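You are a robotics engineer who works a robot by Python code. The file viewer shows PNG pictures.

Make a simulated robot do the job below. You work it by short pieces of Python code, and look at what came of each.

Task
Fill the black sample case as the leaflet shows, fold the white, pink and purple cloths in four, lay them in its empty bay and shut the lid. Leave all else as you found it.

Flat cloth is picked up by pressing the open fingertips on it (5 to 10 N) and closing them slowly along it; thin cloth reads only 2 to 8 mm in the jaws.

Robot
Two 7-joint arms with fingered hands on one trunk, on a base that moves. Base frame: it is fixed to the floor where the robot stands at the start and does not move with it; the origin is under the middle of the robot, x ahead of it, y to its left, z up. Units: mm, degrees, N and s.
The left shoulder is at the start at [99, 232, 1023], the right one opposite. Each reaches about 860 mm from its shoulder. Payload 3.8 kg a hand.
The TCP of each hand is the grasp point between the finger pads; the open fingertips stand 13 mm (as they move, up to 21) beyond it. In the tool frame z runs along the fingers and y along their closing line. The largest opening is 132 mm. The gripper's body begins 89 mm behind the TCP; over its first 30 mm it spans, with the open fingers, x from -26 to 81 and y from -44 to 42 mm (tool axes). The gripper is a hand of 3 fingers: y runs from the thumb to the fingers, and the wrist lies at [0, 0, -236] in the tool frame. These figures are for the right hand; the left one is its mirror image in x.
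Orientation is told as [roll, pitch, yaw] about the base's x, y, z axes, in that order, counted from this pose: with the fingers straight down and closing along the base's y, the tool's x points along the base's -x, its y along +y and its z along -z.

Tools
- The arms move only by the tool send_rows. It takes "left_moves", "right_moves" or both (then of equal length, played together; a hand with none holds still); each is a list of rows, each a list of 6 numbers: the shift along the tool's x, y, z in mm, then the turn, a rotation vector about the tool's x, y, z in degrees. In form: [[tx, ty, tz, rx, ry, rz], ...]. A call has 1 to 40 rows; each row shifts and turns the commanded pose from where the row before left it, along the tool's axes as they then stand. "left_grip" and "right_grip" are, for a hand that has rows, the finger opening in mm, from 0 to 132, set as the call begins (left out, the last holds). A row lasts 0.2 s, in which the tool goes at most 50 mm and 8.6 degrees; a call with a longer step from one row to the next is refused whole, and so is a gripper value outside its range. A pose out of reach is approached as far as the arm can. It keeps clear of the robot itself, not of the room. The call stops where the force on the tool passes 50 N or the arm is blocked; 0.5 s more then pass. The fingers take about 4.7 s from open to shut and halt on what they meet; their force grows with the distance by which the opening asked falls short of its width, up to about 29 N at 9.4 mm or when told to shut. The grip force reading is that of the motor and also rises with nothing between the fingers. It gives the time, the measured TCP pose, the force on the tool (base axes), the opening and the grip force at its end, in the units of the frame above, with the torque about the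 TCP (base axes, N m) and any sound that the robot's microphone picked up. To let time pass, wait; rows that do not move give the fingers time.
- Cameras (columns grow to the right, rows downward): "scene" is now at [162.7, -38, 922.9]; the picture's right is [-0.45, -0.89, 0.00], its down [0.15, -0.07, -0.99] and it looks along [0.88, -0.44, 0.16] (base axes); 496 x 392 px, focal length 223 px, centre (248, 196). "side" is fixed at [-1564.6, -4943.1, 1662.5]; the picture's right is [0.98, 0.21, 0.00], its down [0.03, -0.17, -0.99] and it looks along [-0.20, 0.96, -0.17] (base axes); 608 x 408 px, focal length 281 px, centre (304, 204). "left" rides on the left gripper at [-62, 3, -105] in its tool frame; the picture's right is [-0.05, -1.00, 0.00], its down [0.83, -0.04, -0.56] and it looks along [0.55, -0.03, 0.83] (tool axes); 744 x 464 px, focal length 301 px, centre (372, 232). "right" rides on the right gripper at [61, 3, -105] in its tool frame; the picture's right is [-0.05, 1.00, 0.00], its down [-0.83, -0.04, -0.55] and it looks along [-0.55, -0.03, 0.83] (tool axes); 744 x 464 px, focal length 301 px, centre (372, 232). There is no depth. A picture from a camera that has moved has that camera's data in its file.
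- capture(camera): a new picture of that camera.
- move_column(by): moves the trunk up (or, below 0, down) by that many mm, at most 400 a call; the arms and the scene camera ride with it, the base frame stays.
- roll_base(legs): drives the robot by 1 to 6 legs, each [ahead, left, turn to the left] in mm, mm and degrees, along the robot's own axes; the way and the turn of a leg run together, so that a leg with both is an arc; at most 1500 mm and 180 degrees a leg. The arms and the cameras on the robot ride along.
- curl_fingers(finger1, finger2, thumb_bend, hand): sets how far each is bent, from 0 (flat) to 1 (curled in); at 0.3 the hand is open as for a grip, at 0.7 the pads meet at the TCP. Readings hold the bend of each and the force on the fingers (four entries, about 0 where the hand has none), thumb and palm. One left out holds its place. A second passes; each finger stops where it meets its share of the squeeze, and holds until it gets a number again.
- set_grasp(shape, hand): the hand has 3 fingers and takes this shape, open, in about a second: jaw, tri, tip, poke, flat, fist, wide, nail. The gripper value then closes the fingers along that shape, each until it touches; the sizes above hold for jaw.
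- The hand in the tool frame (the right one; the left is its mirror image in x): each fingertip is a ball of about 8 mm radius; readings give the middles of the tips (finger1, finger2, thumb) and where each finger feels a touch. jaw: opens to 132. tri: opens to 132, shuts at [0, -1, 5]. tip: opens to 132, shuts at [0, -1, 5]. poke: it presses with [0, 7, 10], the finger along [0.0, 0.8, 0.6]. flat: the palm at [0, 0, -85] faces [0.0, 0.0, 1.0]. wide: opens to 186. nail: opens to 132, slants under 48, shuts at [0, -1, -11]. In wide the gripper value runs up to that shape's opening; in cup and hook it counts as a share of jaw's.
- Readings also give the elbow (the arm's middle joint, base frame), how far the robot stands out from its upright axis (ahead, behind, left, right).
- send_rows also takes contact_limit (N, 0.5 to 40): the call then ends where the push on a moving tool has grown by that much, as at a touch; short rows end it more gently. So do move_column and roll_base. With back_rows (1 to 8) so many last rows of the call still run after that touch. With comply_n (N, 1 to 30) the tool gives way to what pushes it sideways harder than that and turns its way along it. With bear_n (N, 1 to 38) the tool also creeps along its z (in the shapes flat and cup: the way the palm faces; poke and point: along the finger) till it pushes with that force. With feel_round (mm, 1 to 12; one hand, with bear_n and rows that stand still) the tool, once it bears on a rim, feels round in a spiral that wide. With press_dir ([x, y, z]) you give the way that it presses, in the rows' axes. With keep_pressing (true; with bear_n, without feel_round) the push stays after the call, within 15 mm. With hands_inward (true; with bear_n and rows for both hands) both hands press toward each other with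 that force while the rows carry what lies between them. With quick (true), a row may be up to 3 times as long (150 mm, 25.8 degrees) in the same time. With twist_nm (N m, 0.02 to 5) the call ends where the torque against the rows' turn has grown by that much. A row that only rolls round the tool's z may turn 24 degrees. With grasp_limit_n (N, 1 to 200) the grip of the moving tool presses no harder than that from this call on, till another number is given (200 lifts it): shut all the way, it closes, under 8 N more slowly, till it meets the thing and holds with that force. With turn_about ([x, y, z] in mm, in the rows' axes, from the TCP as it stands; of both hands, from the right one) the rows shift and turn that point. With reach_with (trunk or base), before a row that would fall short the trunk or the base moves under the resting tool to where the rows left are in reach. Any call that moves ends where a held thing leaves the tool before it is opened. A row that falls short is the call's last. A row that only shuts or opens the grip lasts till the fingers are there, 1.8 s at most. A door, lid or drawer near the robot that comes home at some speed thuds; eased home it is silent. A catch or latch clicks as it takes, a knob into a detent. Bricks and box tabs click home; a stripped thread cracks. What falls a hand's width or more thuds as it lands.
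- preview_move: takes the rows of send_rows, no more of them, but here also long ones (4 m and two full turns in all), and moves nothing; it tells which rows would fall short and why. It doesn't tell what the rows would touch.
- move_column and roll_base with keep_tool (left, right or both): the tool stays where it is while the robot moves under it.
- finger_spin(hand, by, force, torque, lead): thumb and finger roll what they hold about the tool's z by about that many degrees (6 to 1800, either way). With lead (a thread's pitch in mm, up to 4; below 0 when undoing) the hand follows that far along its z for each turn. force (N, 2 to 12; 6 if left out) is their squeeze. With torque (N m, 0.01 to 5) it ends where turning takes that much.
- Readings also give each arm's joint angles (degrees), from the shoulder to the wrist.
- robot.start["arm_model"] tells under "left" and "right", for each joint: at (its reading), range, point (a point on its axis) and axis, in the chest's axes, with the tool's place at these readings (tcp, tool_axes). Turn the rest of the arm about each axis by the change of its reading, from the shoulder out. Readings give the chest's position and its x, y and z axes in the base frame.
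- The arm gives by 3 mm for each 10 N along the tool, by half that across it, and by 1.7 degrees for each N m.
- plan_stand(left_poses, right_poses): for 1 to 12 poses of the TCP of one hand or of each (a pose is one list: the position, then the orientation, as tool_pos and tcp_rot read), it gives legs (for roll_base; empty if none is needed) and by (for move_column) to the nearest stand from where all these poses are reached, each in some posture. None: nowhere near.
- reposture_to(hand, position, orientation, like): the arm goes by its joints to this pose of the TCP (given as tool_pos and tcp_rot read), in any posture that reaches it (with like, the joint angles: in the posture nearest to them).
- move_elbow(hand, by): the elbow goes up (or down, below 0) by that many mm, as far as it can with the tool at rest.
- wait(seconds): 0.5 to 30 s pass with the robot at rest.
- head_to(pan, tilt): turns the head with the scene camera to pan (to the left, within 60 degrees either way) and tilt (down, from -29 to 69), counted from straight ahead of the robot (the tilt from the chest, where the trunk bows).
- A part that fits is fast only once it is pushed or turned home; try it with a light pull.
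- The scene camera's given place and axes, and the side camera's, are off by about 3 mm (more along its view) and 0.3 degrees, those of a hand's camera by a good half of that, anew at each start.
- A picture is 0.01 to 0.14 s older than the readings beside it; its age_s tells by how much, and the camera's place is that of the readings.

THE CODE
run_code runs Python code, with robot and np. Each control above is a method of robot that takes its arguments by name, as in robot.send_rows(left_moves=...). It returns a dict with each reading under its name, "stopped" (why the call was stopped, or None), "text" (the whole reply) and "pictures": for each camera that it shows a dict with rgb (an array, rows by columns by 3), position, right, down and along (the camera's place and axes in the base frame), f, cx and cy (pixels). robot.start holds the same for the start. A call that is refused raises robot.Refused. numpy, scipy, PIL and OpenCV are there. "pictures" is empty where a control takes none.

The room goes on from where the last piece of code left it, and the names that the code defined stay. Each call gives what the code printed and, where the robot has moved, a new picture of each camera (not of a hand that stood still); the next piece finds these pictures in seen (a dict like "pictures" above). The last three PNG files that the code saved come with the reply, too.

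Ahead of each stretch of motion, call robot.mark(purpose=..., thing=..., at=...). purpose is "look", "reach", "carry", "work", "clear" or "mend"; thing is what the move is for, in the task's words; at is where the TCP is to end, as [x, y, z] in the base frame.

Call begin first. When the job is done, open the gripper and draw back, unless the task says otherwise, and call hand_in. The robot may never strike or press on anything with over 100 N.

Request:
begin()

```text
The code runs in /workdir/runs/start0.
t: 0.0
left_tool_pos: [372.6, -22.6, 1064.0]
left_tcp_rot: [0.2, -0.2, 0.3]
left_ft_force: [0.0, 0.0, 0.0]
left_wrist_torque: [0.0, 0.0, 0.0]
left_opening: 131.8
left_gripper_force: 0.0
left_shape: jaw
left_bend: [0.3, 0.3, 0.3]
left_finger forces: [0.0, 0.0, 0.0, 0.1, 0.0, 0.0]
left_fingertips: [[-12.2, 74.3, 4.8], [11.8, 73.8, 5.5], [0.2, -74.9, 4.0]]
left_joint angles: [143.5, 38.0, -54.1, 94.4, -61.7, 114.2, 9.6]
left_elbow: [390.0, 242.8, 1165.9]
right_tool_pos: [315.9, -393.8, 1164.1]
right_tcp_rot: [0.3, 0.0, 0.2]
right_ft_force: [0.0, 0.0, 0.0]
right_wrist_torque: [0.0, 0.0, 0.0]
right_opening: 131.8
right_gripper_force: 0.1
right_shape: jaw
right_bend: [0.3, 0.3, 0.3]
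right_finger forces: [0.1, 0.1, 0.0, 0.0, 0.0, 0.0]
right_fingertips: [[11.5, 74.9, 5.0], [-11.8, 74.3, 5.2], [0.6, -74.8, 4.5]]
right_joint angles: [58.9, 146.7, -1.8, 88.3, -35.1, 115.1, 103.5]
right_elbow: [59.9, -438.9, 1252.0]
trunk travel left (down, up): [-309.0, 172.0]
robot x, y, heading: [1.3, 3.2, 0.1]
stands out: [460.0, 290.0, 310.0, 510.0]
chest position: [53.7, 0.0, 1010.4]
chest axes: [[0.8485, 0.0, -0.5291], [0.0, 1.0, 0.0], [0.5291, 0.0, 0.8485]]
head pan, tilt: [-26.6, -9.5]
at 0 s; pictures: scene, right, left, side
```

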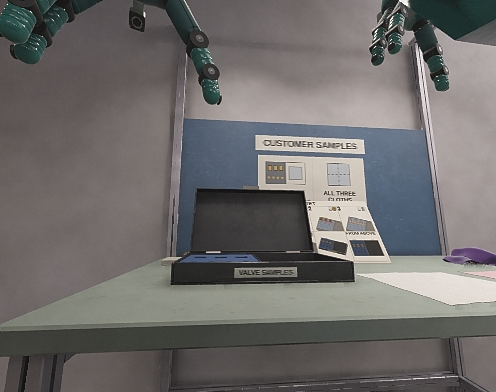

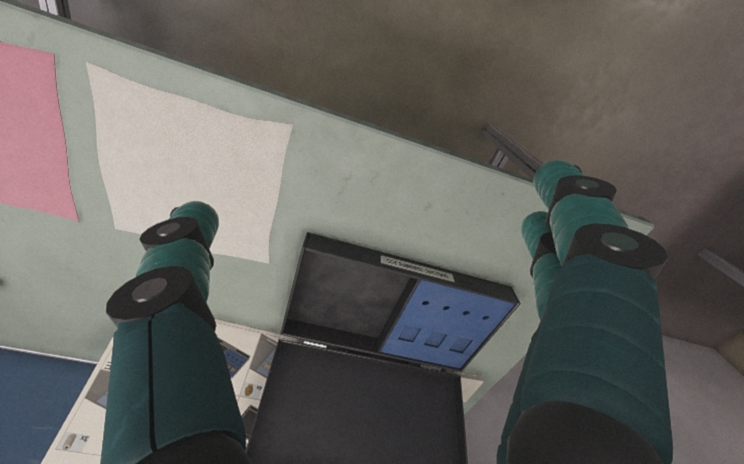

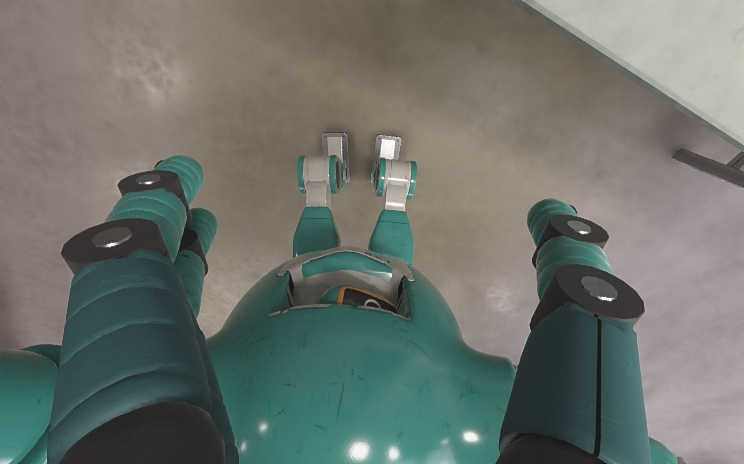

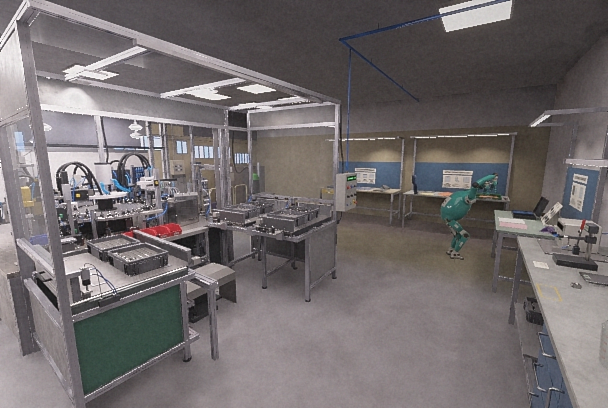

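```python
import numpy as np, cv2, json
from PIL import Image
S=robot.start
for k,v in S.items():
    if k not in('pictures','text'): print(k, v)
for c,p in S['pictures'].items():
    print(c,{k:(v if k!='rgb' else v.shape) for k,v in p.items()})
def save(p,name,box=None,s=3):
    im=Image.fromarray(p['rgb'] if isinstance(p,dict) else p)
    if box: im=im.crop(box)
    im=im.resize((int(im.width*s),int(im.height*s)),Image.LANCZOS); im.save(name)
save(S['pictures']['scene'],'a.png',(150,110,496,320),4)
save(S['pictures']['right'],'b.png',None,2)
save(S['pictures']['side'],'c.png',(400,130,608,300),6)
```

```text
stopped None
t 0.0
left_tool_pos [372.6, -22.6, 1064.0]
left_tcp_rot [0.2, -0.2, 0.3]
left_ft_force [0.0, 0.0, 0.0]
left_wrist_torque [0.0, 0.0, 0.0]
left_opening 131.8
left_gripper_force 0.0
left_shape jaw
left_bend [0.3, 0.3, 0.3]
left_finger forces [0.0, 0.0, 0.0, 0.1, 0.0, 0.0]
left_fingertips [[-12.2, 74.3, 4.8], [11.8, 73.8, 5.5], [0.2, -74.9, 4.0]]
left_joint angles [143.5, 38.0, -54.1, 94.4, -61.7, 114.2, 9.6]
left_elbow [390.0, 242.8, 1165.9]
right_tool_pos [315.9, -393.8, 1164.1]
right_tcp_rot [0.3, 0.0, 0.2]
right_ft_force [0.0, 0.0, 0.0]
right_wrist_torque [0.0, 0.0, 0.0]
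right_opening 131.8
right_gripper_force 0.1
right_shape jaw
right_bend [0.3, 0.3, 0.3]
right_finger forces [0.1, 0.1, 0.0, 0.0, 0.0, 0.0]
right_fingertips [[11.5, 74.9, 5.0], [-11.8, 74.3, 5.2], [0.6, -74.8, 4.5]]
right_joint angles [58.9, 146.7, -1.8, 88.3, -35.1, 115.1, 103.5]
right_elbow [59.9, -438.9, 1252.0]
trunk travel left (down, up) [-309.0, 172.0]
robot x, y, heading [1.3, 3.2, 0.1]
stands out [460.0, 290.0, 310.0, 510.0]
chest position [53.7, 0.0, 1010.4]
chest axes [[0.8485, 0.0, -0.5291], [0.0, 1.0, 0.0], [0.5291, 0.0, 0.8485]]
head pan, tilt [-26.6, -9.5]
arm_model {'left': {'at': [143.5, 37.98, -54.14, 94.4, -61.65, 114.21, 9.62], 'range': [[-66.0, 170.0], [-23.0, 147.0], [-147.0, 147.0], [2.0, 144.0], [-164.0, 164.0], [-115.0, 115.0], [-172.0, 172.0]], 'point': [[20.0, 173.9, 0.0], [32.1, 232.0, 35.2], [85.9, 243.3, 114.7], [202.5, 243.3, 310.2], [185.7, 158.8, 360.5], [116.6, -23.6, 414.3], [145.9, -23.4, 367.7]], 'axis': [[0.0, -0.9553, -0.2955], [-0.8039, -0.1758, 0.5682], [-0.5561, -0.117, -0.8229], [0.7752, -0.4301, -0.4627], [0.3416, 0.9015, -0.2658], [0.8358, -0.162, 0.5246], [-0.5321, -0.0037, 0.8467]], 'slides': [False, False, False, False, False, False, False], 'tcp': [242.4, -22.7, 214.2], 'tool_axes': [[-0.8467, -0.0052, -0.5321], [-0.0063, 1.0, 0.0004], [0.5321, 0.0037, -0.8467]]}, 'right': {'at': [58.86, 146.74, -1.79, 88.34, -35.13, 115.12, 103.49], 'range': [[-66.0, 170.0], [-23.0, 147.0], [-147.0, 147.0], [2.0, 144.0], [-164.0, 164.0], [-115.0, 115.0], [-172.0, 172.0]], 'point': [[20.0, -173.9, 0.0], [37.5, -240.0, 9.4], [-15.3, -301.8, 61.9], [-122.4, -439.3, 208.3], [-89.3, -438.3, 302.3], [16.2, -395.5, 469.6], [45.3, -395.1, 423.0]], 'axis': [[0.0, -0.9553, 0.2955], [-0.5171, -0.2529, -0.8177], [-0.545, -0.6393, 0.5424], [-0.6436, 0.7337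, 0.2181], [0.5214, 0.2116, 0.8267], [-0.2038, 0.9716, -0.1201], [0.5289, 0.006, -0.8486]], 'slides': [False, False, False, False, False, False, False], 'tcp': [141.2, -394.0, 269.1], 'tool_axes': [[-0.8486, -0.0033, -0.529], [-0.006, 1.0, 0.0034], [0.5289, 0.006, -0.8486]]}}
scene {'position': array([162.7, -38. , 922.9]), 'right': array([-0.4484, -0.8938,  0.    ]), 'down': array([ 0.1469, -0.0737, -0.9864]), 'along': array([ 0.8817, -0.4423,  0.1644]), 'f': 223.2, 'cx': 248.0, 'cy': 196.0, 'age_s': 0.033, 'rgb': (392, 496, 3)}
right {'position': array([ 254.9, -391.6, 1268.9]), 'right': array([0.0485, 0.9988, 0.0062]), 'down': array([ 0.8301, -0.0438,  0.5558]), 'along': array([ 0.5554, -0.0218, -0.8312]), 'f': 300.7, 'cx': 372.0, 'cy': 232.0, 'age_s': 0.051, 'rgb': (464, 744, 3)}
left {'position': array([ 433.3,  -19.5, 1168.7]), 'right': array([ 0.0571, -0.9984, -0.0036]), 'down': array([-0.8332, -0.0496,  0.5508]), 'along': array([-0.55  , -0.0285, -0.8347]), 'f': 300.7, 'cx': 372.0, 'cy': 232.0, 'age_s': 0.023, 'rgb': (464, 744, 3)}
side {'position': array([-1564.6, -4943.1,  1662.5]), 'right': array([0.9785, 0.2063, 0.    ]), 'down': array([ 0.0348, -0.1651, -0.9857]), 'along': array([-0.2033,  0.9645, -0.1687]), 'f': 280.7, 'cx': 304.0, 'cy': 204.0, 'age_s': 0.04, 'rgb': (408, 608, 3)}
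at 0 s; pictures: a.png, b.png, c.png
```

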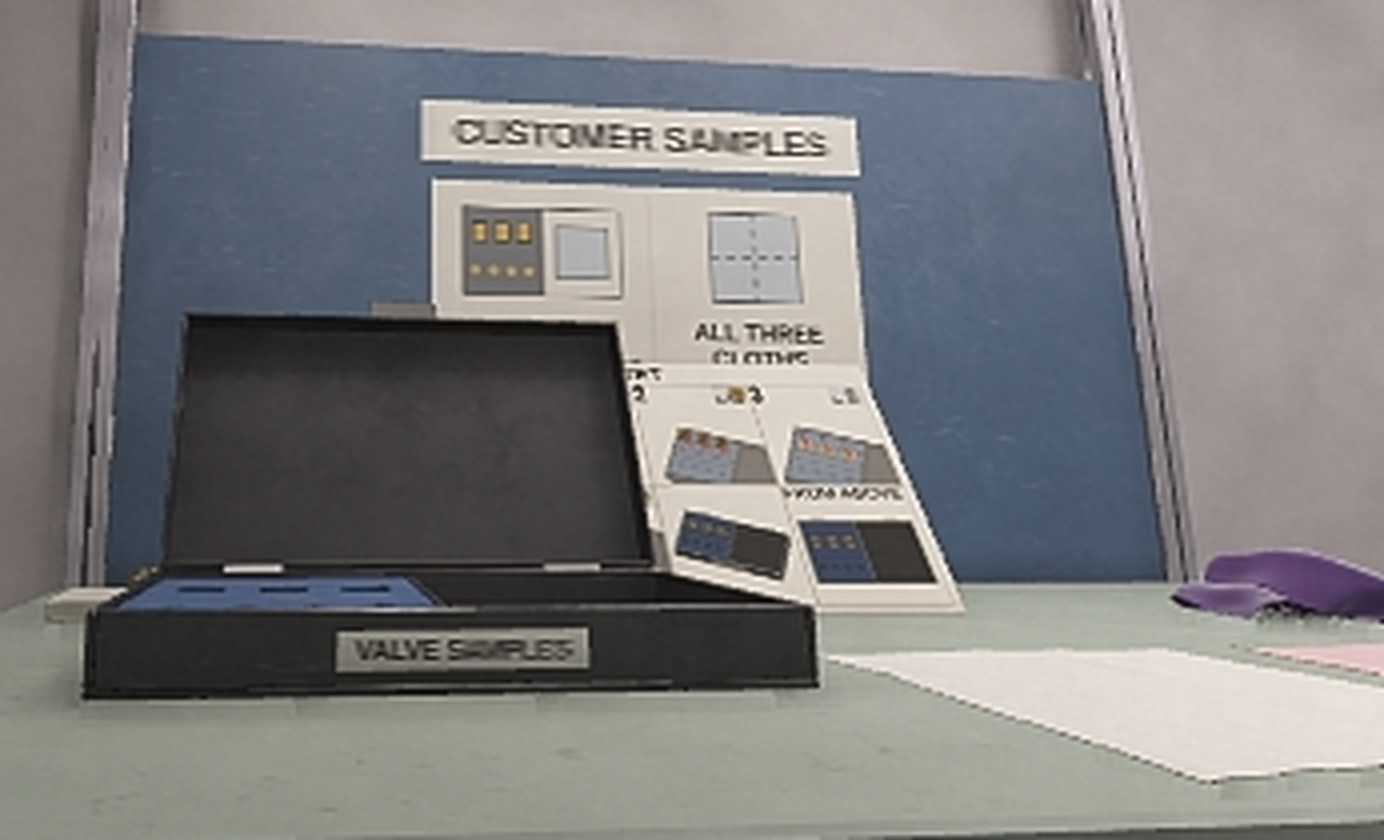

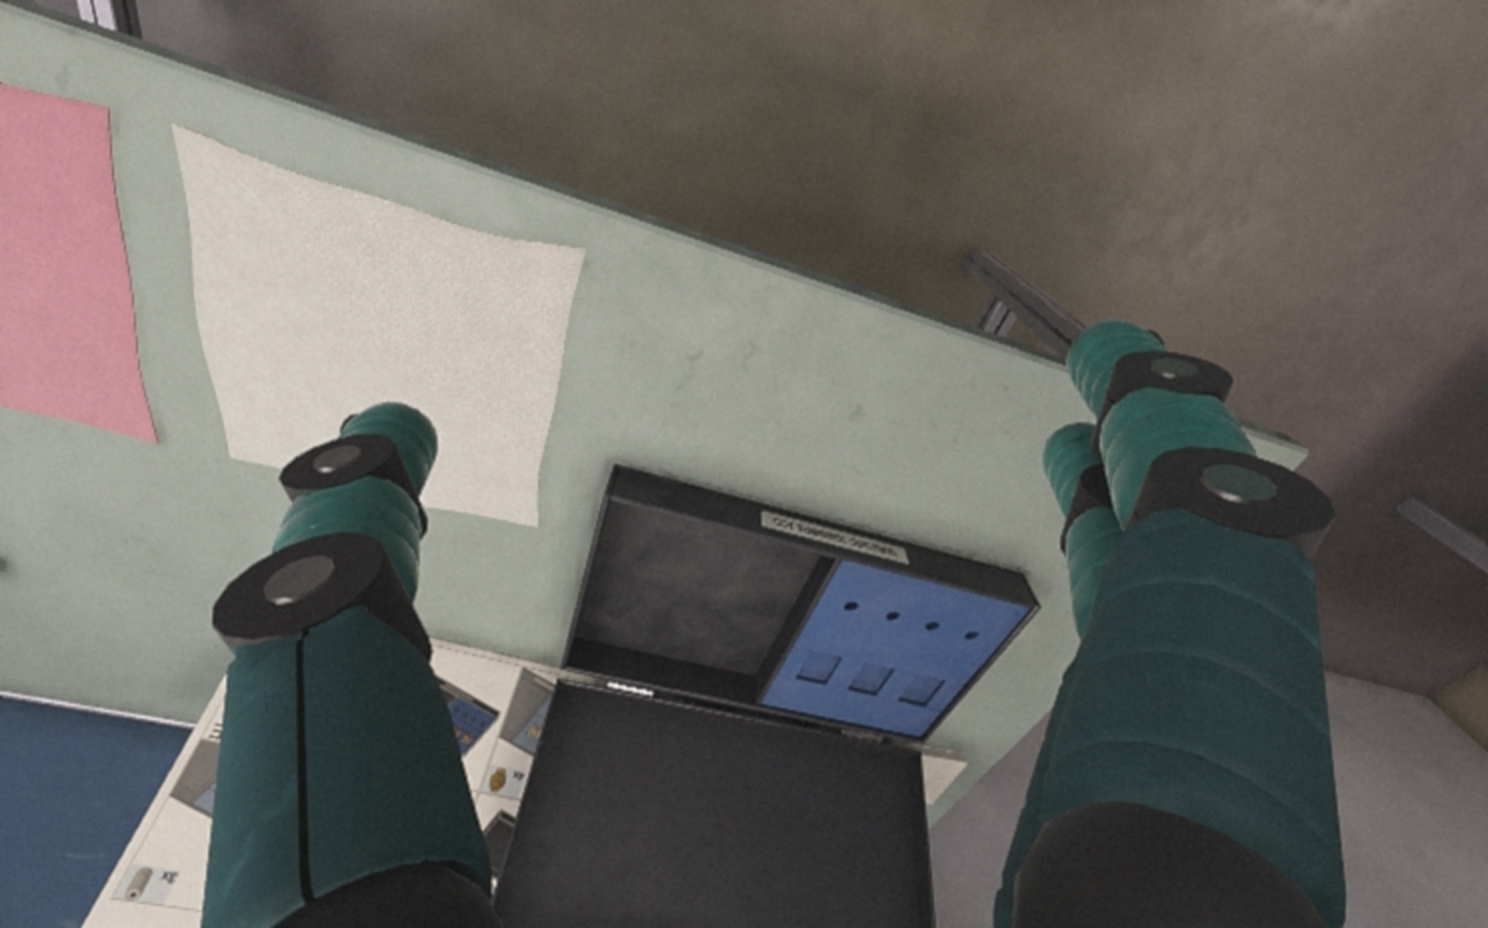

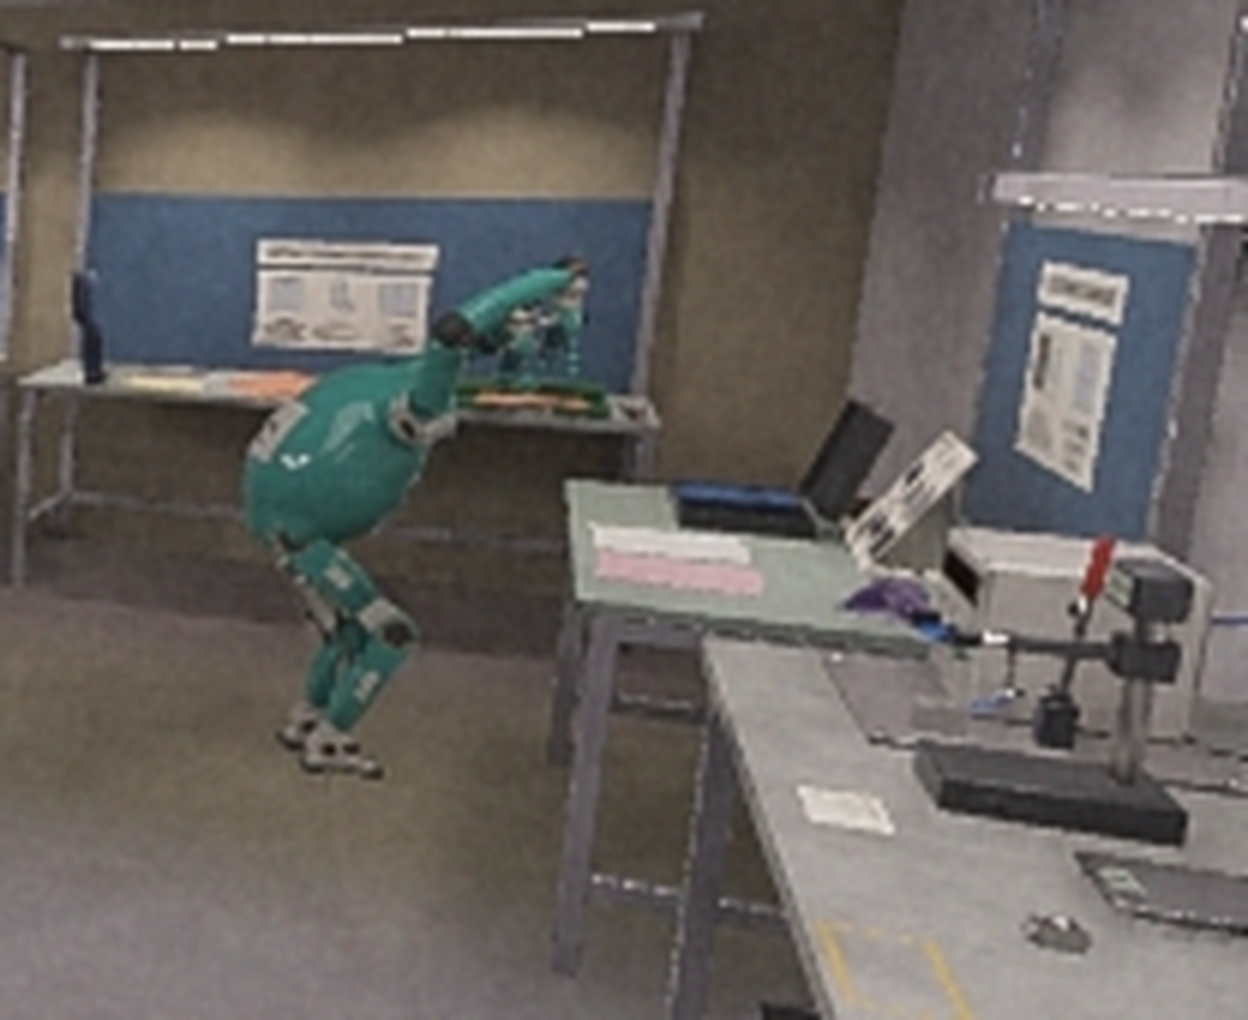

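```python
from scipy.spatial.transform import Rotation as Rot
np.set_printoptions(precision=1,suppress=True,linewidth=160)
def ray(p,u,v):
    d=p['along']+p['right']*(u-p['cx'])/p['f']+p['down']*(v-p['cy'])/p['f']
    return np.array(p['position'],float),d/np.linalg.norm(d)
def onz(p,u,v,z):
    o,d=ray(p,u,v); return o+d*(z-o[2])/d[2]
def tri(*obs):
    A=np.zeros((3,3));b=np.zeros(3);rs=[]
    for p,u,v in obs:
        o,d=ray(p,u,v);M=np.eye(3)-np.outer(d,d);A+=M;b+=M@o;rs.append((o,M))
    X=np.linalg.solve(A,b)
    return X,[round(float(np.linalg.norm(M@(X-o))),1) for o,M in rs]
def proj(p,X):
    d=np.array(X,float)-p['position'];z=d@p['along']
    return np.array([p['cx']+p['f']*(d@p['right'])/z,p['cy']+p['f']*(d@p['down'])/z])
P0=S['pictures'];sc=P0['scene'];rc=P0['right']
def s4(x,y):return (sc,150+x/4,110+y/4)
def r2(x,y):return (rc,x/2,y/2)
for n,a,b in [('case FL bottom',s4(84,697),r2(1024,572)),('case FR bottom',s4(820,688),r2(615,465)),('case FR top',s4(817,606),r2(606,494)),('case FL top',s4(88,606),r2(1039,607)),('white near-left',s4(1207,781),r2(585,249)),('white far-left',s4(828,658),r2(537,526)),('white far right',s4(1183,650),r2(231,457)),('pink far-left',s4(1245,650),r2(157,443)),('case BR top',s4(660,573),r2(565,666))]:
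    print(n,*tri(a,b))
for uv in [(0,0),(250,83),(500,176),(654,226)]:
    print(uv,onz(rc,*uv,850))
```

```text
case FL bottom [ 711.3 -118.9  810.6] [1.1, 1.1]
case FR bottom [ 556.2 -523.8  806.9] [2.3, 2.3]
case FR top [ 553.2 -522.7  855.5] [2.4, 2.4]
case FL top [ 714.  -120.4  858.2] [1.0, 1.0]
white near-left [ 364.  -513.3  806. ] [1.3, 1.3]
white far-left [ 621.4 -612.9  808. ] [4.0, 4.0]
white far right [ 523.  -869.3  809.1] [6.9, 6.9]
pink far-left [ 508.4 -930.3  806.1] [5.3, 5.3]
case BR top [ 777.1 -606.3  854.8] [2.4, 2.4]
(0, 0) [ 207.  -795.9  850. ]
(250, 83) [ 301.9 -544.7  850. ]
(500, 176) [ 444.3 -206.7  850. ]
(654, 226) [547.5  67.  850. ]
at 0 s; pictures: none, as the robot has not moved
```

```python
ZT=807.
E=[onz(rc,u/2,v/2,ZT) for u,v in [(0,12),(500,172),(1000,345),(1305,452)]]
for e in E: print(e)
d=E[-1]-E[0]; print(np.degrees(np.arctan2(d[1],d[0]))-90)
def topview(p,z,xr,yr,s=1.0,ang=0,org=(0,0),name=None,grid=50):
    # picture: up=+X', left=+Y' of a frame turned by ang
    c,sn=np.cos(np.radians(ang)),np.sin(np.radians(ang))
    xs=np.arange(xr[1],xr[0],-1/s);ys=np.arange(yr[1],yr[0],-1/s)
    X,Y=np.meshgrid(xs,ys,indexing='ij')
    W=np.stack([org[0]+c*X-sn*Y,org[1]+sn*X+c*Y,np.full_like(X,z)],-1)-p['position']
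    zz=W@p['along'];zz=np.where(zz<1,np.nan,zz)
    u=np.nan_to_num(p['cx']+p['f']*(W@p['right'])/zz,nan=-9).astype(np.float32);v=np.nan_to_num(p['cy']+p['f']*(W@p['down'])/zz,nan=-9).astype(np.float32)
    im=cv2.remap(np.ascontiguousarray(p['rgb']),u-0.5,v-0.5,cv2.INTER_CUBIC)
    if grid:
        ov=im.copy()
        for x in np.arange(np.ceil(xr[0]/grid)*grid,xr[1],grid):
            r=int((xr[1]-x)*s);cv2.line(ov,(0,r),(im.shape[1],r),(255,255,0),1);cv2.putText(im,str(int(x)),(2,r-2),0,0.4,(255,0,0),1);cv2.putText(ov,str(int(x)),(2,r-2),0,0.4,(255,0,0),1)
        for y in np.arange(np.ceil(yr[0]/grid)*grid,yr[1],grid):
            q=int((yr[1]-y)*s);cv2.line(ov,(q,0),(q,im.shape[0]),(255,255,0),1);cv2.putText(im,str(int(y)),(q+2,12),0,0.4,(255,0,0),1);cv2.putText(ov,str(int(y)),(q+2,12),0,0.4,(255,0,0),1)
        im=cv2.addWeighted(im,0.7,ov,0.3,0)
    if name: Image.fromarray(im).save(name)
    return im
_=topview(rc,ZT,(400,1300),(-1200,400),0.9,-20,name='a.png',grid=100)
_=topview(sc,ZT,(400,1300),(-1200,400),0.9,-20,name='b.png',grid=100)
```

```text
[ 207.7 -841.7  807. ]
[ 310.4 -561.4  807. ]
[ 457.6 -188.8  807. ]
[577.4 111.3 807. ]
-21.204880406595777
at 0 s; pictures: a.png, b.png
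```

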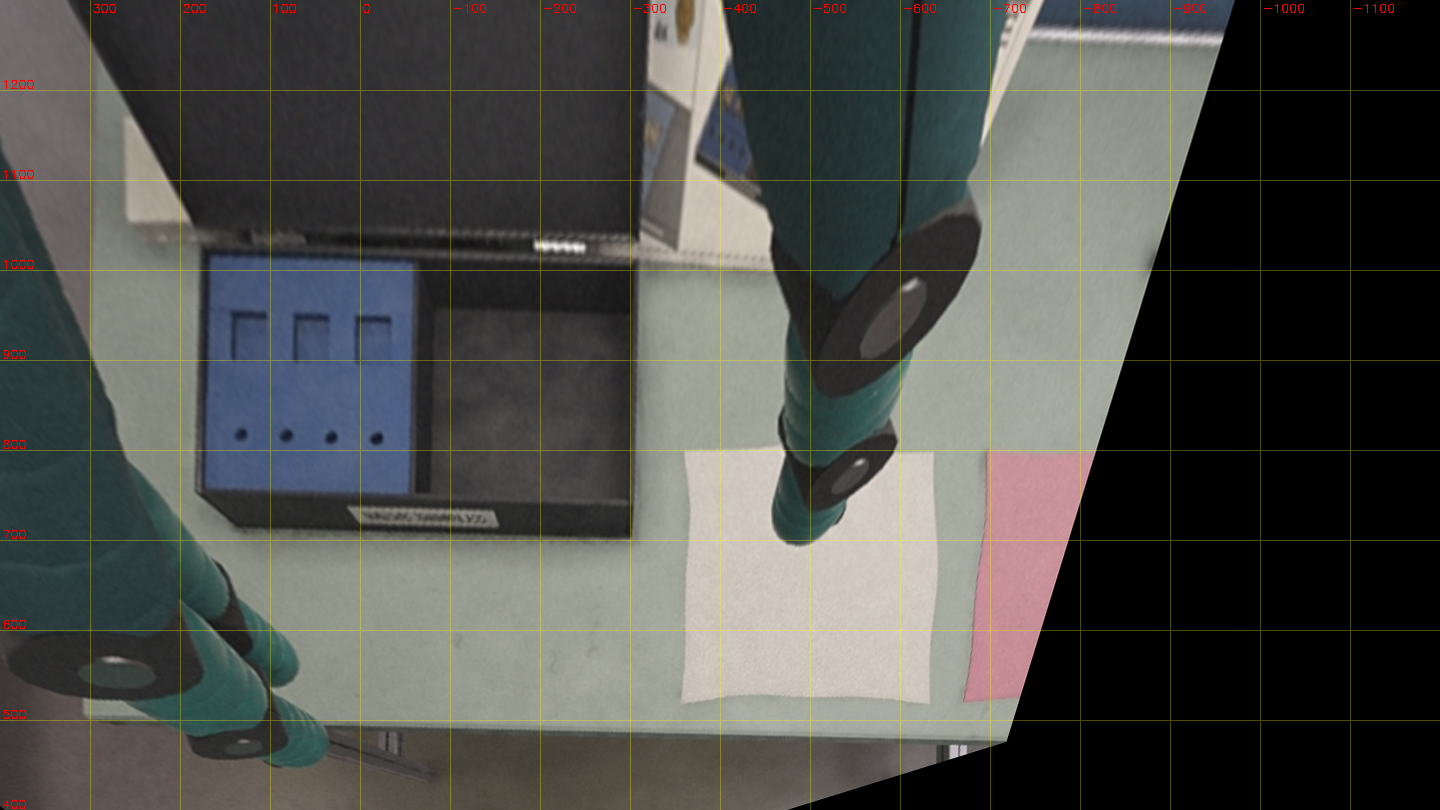

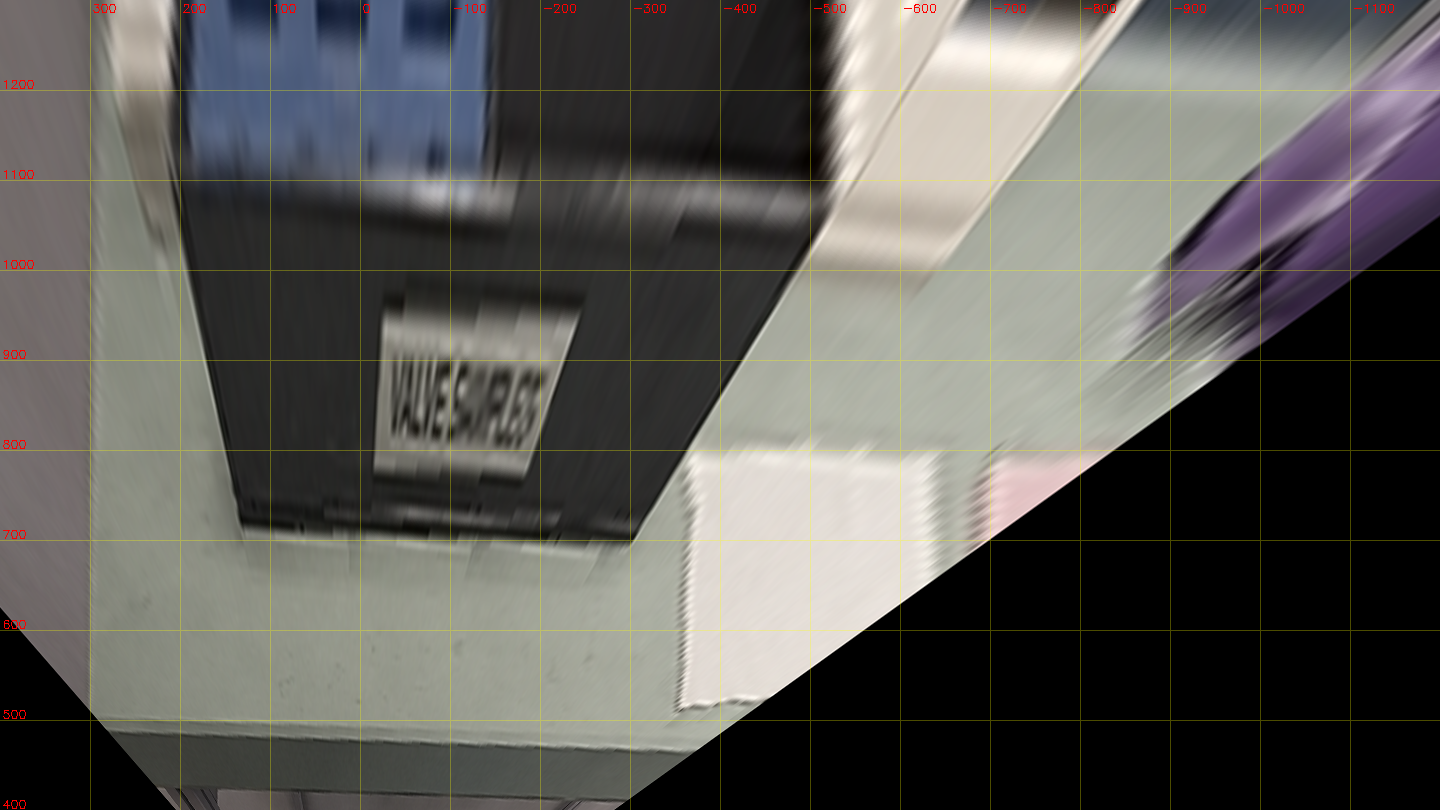

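```python
def show(r,keys=None):
    for k,v in r.items():
        if k in('pictures','text'):continue
        if keys is None or any(q in k for q in keys): print(k,v)
robot.mark(purpose="look",thing="leaflet, sample case and cloths",at=[316,-394,1334])
r=robot.move_column(by=170);show(r)
r=robot.head_to(pan=-42,tilt=10);show(r,['head','chest'])
```

```text
stopped None
t 3.2
left_tool_pos [373.4, -23.0, 1233.1]
left_tcp_rot [0.0, -0.2, 0.3]
left_ft_force [0.2, -0.4, -0.1]
left_wrist_torque [0.08, 0.02, -0.01]
left_opening 131.8
left_gripper_force 0.0
left_shape jaw
left_bend [0.3, 0.3, 0.3]
left_finger forces [0.0, 0.0, 0.0, 0.0, 0.0, 0.1]
left_fingertips [[-12.2, 74.3, 4.8], [11.8, 73.8, 5.5], [0.2, -74.9, 4.0]]
left_joint angles [118.2, 32.3, -56.1, 82.3, -68.0, 112.8, -5.5]
left_elbow [318.0, 242.8, 1344.1]
right_tool_pos [317.1, -393.8, 1333.0]
right_tcp_rot [0.4, 0.0, 0.2]
right_ft_force [-0.2, -0.2, -0.1]
right_wrist_torque [0.03, -0.03, 0.0]
right_opening 131.8
right_gripper_force 0.1
right_shape jaw
right_bend [0.3, 0.3, 0.3]
right_finger forces [0.0, 0.1, 0.1, 0.1, 0.0, 0.0]
right_fingertips [[11.5, 74.9, 5.0], [-11.8, 74.3, 5.2], [0.6, -74.8, 4.5]]
right_joint angles [7.8, 146.7, 14.3, 77.3, -33.9, 108.4, 97.0]
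right_elbow [42.2, -413.1, 1452.2]
trunk travel left (down, up) [-479.0, 2.0]
robot x, y, heading [1.4, 3.2, 0.1]
stands out [460.0, 280.0, 320.0, 490.0]
chest position [-15.9, 0.0, 1182.3]
chest axes [[0.9914, 0.0, -0.1305], [0.0, 1.0, 0.0], [0.1305, 0.0, 0.9914]]
head pan, tilt [-26.6, -0.2]
robot x, y, heading [1.3, 3.2, 0.1]
chest position [-16.3, 0.0, 1182.4]
chest axes [[0.9915, 0.0, -0.1301], [0.0, 1.0, 0.0], [0.1301, 0.0, 0.9915]]
head pan, tilt [-42.0, 10.0]
at 4 s; pictures: scene, right, left, side
```

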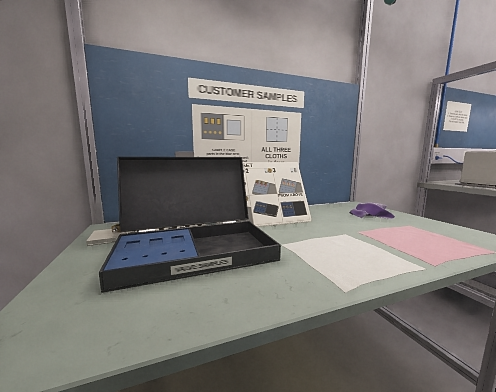

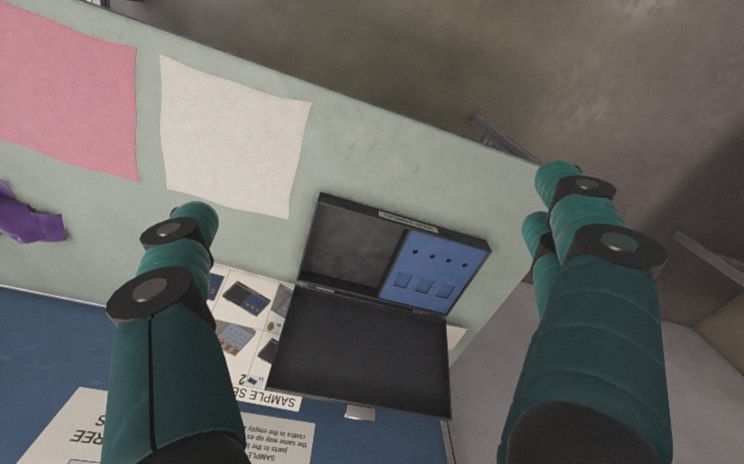

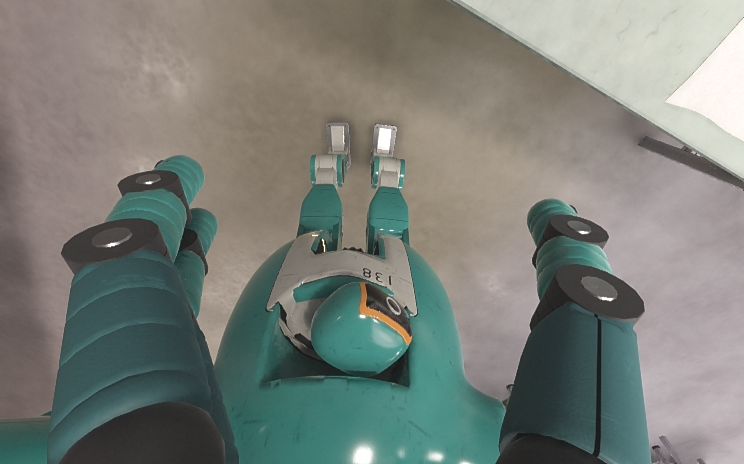

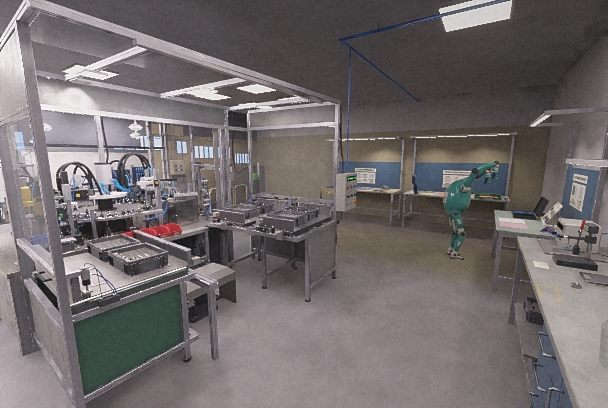

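```python
P1=dict(seen)
print(seen['scene']['position'],seen['right']['position'])
save(seen['scene'],'a.png',(70,60,420,270),4)
Image.fromarray(seen['right']['rgb']).rotate(180).crop((250,0,744,300)).resize((1482,900),Image.LANCZOS).save('b.png')
_=topview(seen['right'],ZT,(400,1300),(-1300,400),0.85,-21.2,name='c.png',grid=100)
```

```text
[ 177.3  -62.2 1098.4] [ 255.4 -391.7 1438.5]
at 4 s; pictures: a.png, b.png, c.png
```

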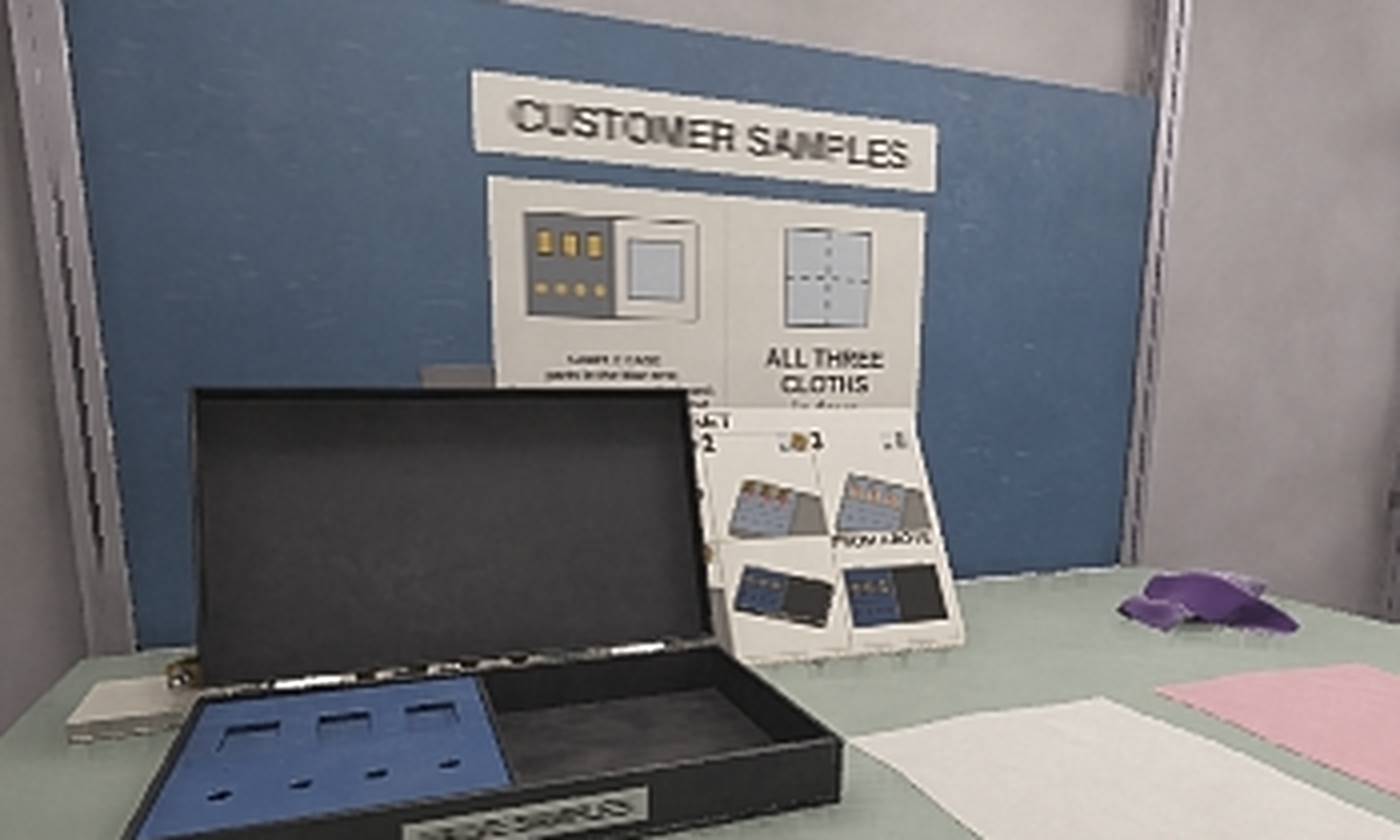

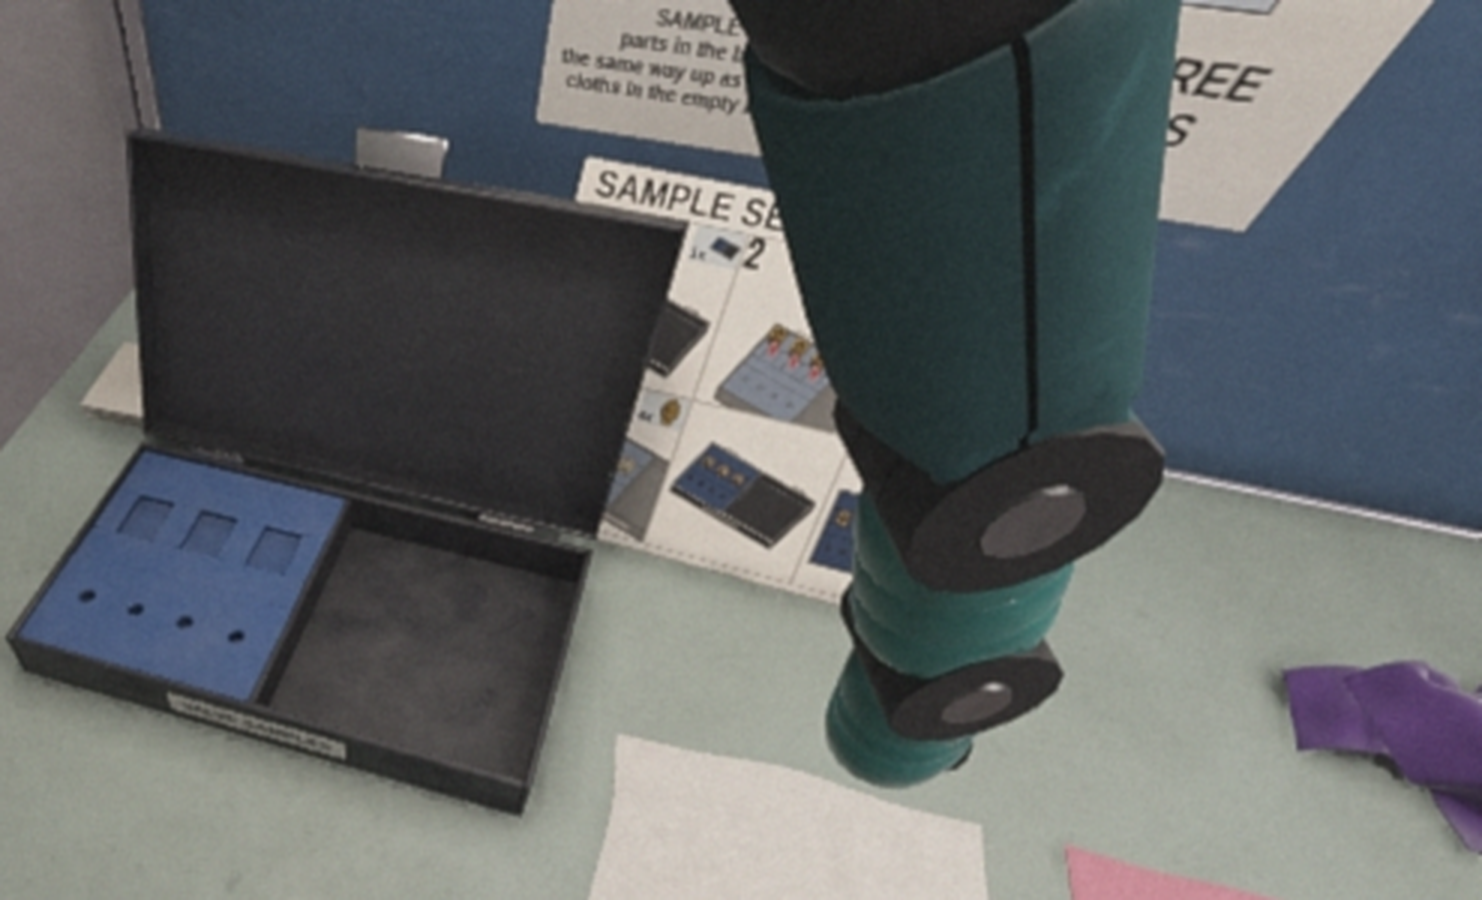

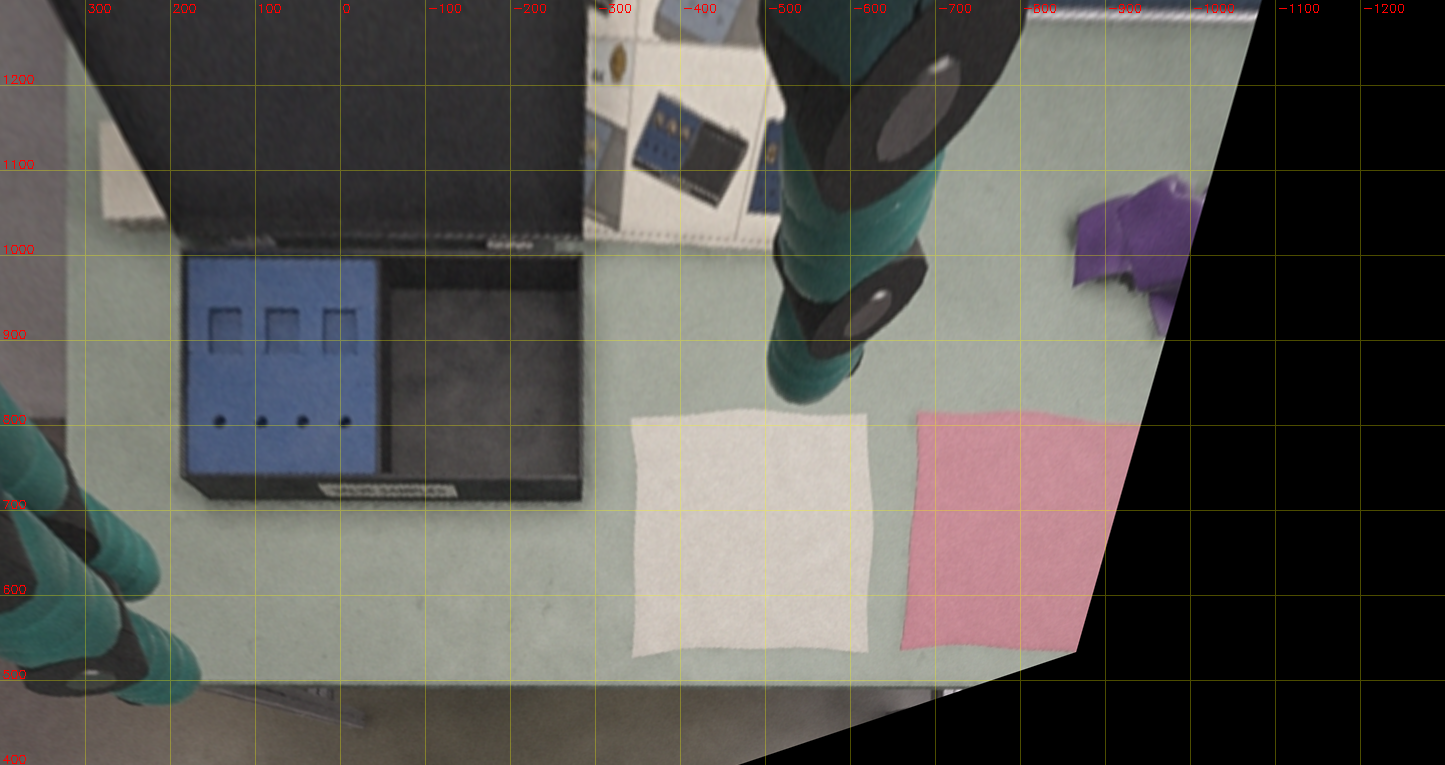

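```python
ANG=-21.2
RT=Rot.from_euler('z',ANG,degrees=True).as_matrix()
def B(X,Y=None,Z=None):
    v=np.array(X,float) if Y is None else np.array([X,Y,Z],float)
    return RT@v
def T(p): return RT.T@np.array(p,float)
R0=np.diag([-1.,1,-1])
def rpy2R(r): return Rot.from_euler('xyz',r,degrees=True).as_matrix()@R0
def R2rpy(R): return Rot.from_matrix(R@R0).as_euler('xyz',degrees=True)
def Rz(a): return Rot.from_euler('z',a,degrees=True).as_matrix()
def Ry(a): return Rot.from_euler('y',a,degrees=True).as_matrix()
def Rx(a): return Rot.from_euler('x',a,degrees=True).as_matrix()
def ori(yaw,tilt=0,tdir=0):
    # table frame: yaw about z, then fingers lean by tilt toward direction tdir
    return RT@Rz(tdir)@Ry(-tilt)@Rz(-tdir)@Rz(yaw)@R0
ST={}
def upd(r):
    for k,v in r.items():
        if k not in('pictures','text'): ST[k]=v
    return r
upd(r)
def pose(h): return np.array(ST[h+'_tool_pos'],float),rpy2R(ST[h+'_tcp_rot'])
def baseT():
    x,y,a=ST['robot x, y, heading']; t=T([x,y,0]); return np.array([t[0],t[1],a-ANG])
AM=S['arm_model']
def fk(h,q):
    m=AM[h];R=np.eye(3);t=np.zeros(3);pts=[]
    for i in range(7):
        p=np.array(m['point'][i]);a=np.array(m['axis'][i]);a=a/np.linalg.norm(a)
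        pts.append(R@p+t)
        Ri=Rot.from_rotvec(a*np.radians(q[i]-m['at'][i])).as_matrix()
        t=t+R@(p-Ri@p);R=R@Ri
    return R@np.array(m['tcp'])+t,R@np.array(m['tool_axes']).T,pts
def chest(): return np.array(ST['chest position'],float),np.array(ST['chest axes']).T
for h in('left','right'):
    p,R,pts=fk(h,ST[h+'_joint angles']);c,C=chest();print(h,c+C@p,R2rpy(C@R),pose(h)[0],c+C@pts[3],ST[h+'_elbow'])
    pp=np.array(AM[h]['point']);print(np.linalg.norm(pp[3]-pp[1]),np.linalg.norm(pp[5]-pp[3]))
for tp in [(800,-480,830),(900,-480,830),(1000,-480,830),(1050,-480,830)]:
    ps=robot.plan_stand(right_poses=[list(B(tp))+list(R2rpy(ori(0)))])
    print(tp,{k:v for k,v in ps.items() if k!='pictures'})
```

```text
left [ 372.8  -23.1 1234.5] [-0.1 -0.3  0.3] [ 372.7  -23.  1233.6] [ 317.4  242.9 1344.7] [318.0, 242.8, 1344.1]
323.7110594341812 299.0839848604402
right [ 316.2 -394.  1334.1] [ 0.3 -0.1  0.2] [ 316.4 -394.  1333.4] [  41.6 -413.2 1452.7] [42.2, -413.1, 1452.2]
323.8050493738478 299.0085115845367
(800, -480, 830) {'stopped': None, 'text': 'legs: [[225.0, -150.0, 0.0]]\nby: 0.0', 'legs': [[225.0, -150.0, 0.0]], 'by': 0.0}
(900, -480, 830) {'stopped': None, 'text': 'legs: [[225.0, -225.0, 0.0]]\nby: -100.0', 'legs': [[225.0, -225.0, 0.0]], 'by': -100.0}
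(1000, -480, 830) {'stopped': None, 'text': 'legs: [[300.0, -300.0, 0.0]]\nby: -100.0', 'legs': [[300.0, -300.0, 0.0]], 'by': -100.0}
(1050, -480, 830) {'stopped': None, 'text': 'legs: [[300.0, -300.0, 0.0], [0.0, 0.0, 15.0]]\nby: -100.0', 'legs': [[300.0, -300.0, 0.0], [0.0, 0.0, 15.0]], 'by': -100.0}
at 4 s; pictures: scene, side
```

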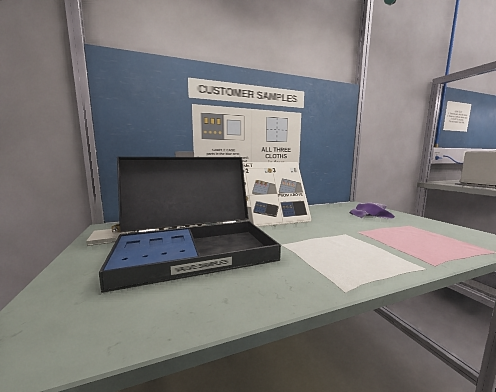

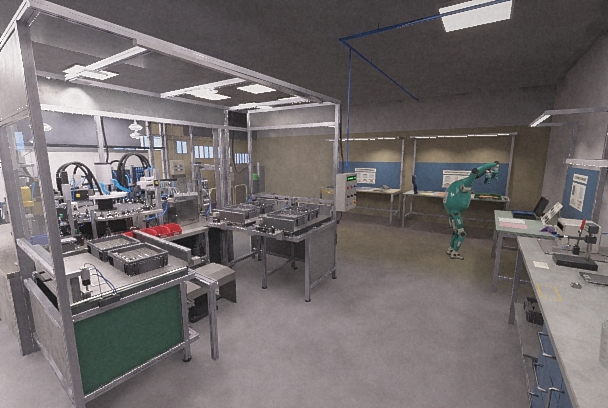

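```python
def leg_to(cur,X,Y,hd):
    th=np.radians(hd-cur[2]);d=np.array([X-cur[0],Y-cur[1]])
    a=np.radians(cur[2])+th/2;c,s=np.cos(a),np.sin(a)
    k=1 if abs(th)<1e-6 else (th/2)/np.sin(th/2)
    return [float(k*(c*d[0]+s*d[1])),float(k*(-s*d[0]+c*d[1])),float(hd-cur[2])]
def drive(*tg,**kw):
    cur=baseT();legs=[]
    for t in tg: legs.append(leg_to(cur,*t));cur=np.array(t,float)
    r=upd(robot.roll_base(legs=legs,**kw));print('stopped',r['stopped'],'base',baseT(),'stands out',r['stands out']);return r
def brief(r=None,hs=('left','right')):
    if r is not None:
        print('t',r['t'],'stopped',r['stopped'],[ (k,v) for k,v in r.items() if k not in S and k not in('pictures','text')])
    for h in hs:
        p,R=pose(h);print(h,'T',T(p),'rpyT',R2rpy(RT.T@R),'F',T(ST[h+'_ft_force']),'open',ST[h+'_opening'],'gf',ST[h+'_gripper_force'],'ff',ST[h+'_finger forces'],'q',ST[h+'_joint angles'],'elb',T(ST[h+'_elbow']))
robot.mark(purpose="look",thing="leaflet",at=list(B(545,-720,1333)))
r=drive((215,-330,0));brief(r)
r=upd(robot.head_to(pan=-8,tilt=15))
```

```text
stopped None base [ 216.1 -331.2    0.2] stands out [460.0, 280.0, 320.0, 490.0]
t 8.5 stopped None []
left T [ 587.2 -357.4 1233.9] rpyT [ 0.  -0.3  0.2] F [-0.1 -0.5  0.1] open 131.8 gf 0.1 ff [0.0, 0.1, 0.0, 0.0, 0.0, 0.0] q [118.3, 32.3, -56.0, 82.4, -68.0, 112.9, -5.5] elb [ 532.3  -91.8 1344.1]
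right T [ 529.6 -728.6 1333.9] rpyT [ 0.4 -0.1  0.1] F [ 0.1 -0.3  0.1] open 131.8 gf 0.1 ff [0.1, 0.0, 0.0, 0.0, 0.1, 0.0] q [8.0, 146.7, 14.3, 77.3, -33.9, 108.4, 97.1] elb [ 254.6 -747.5 1452. ]
at 10 s; pictures: scene, right, left, side
```

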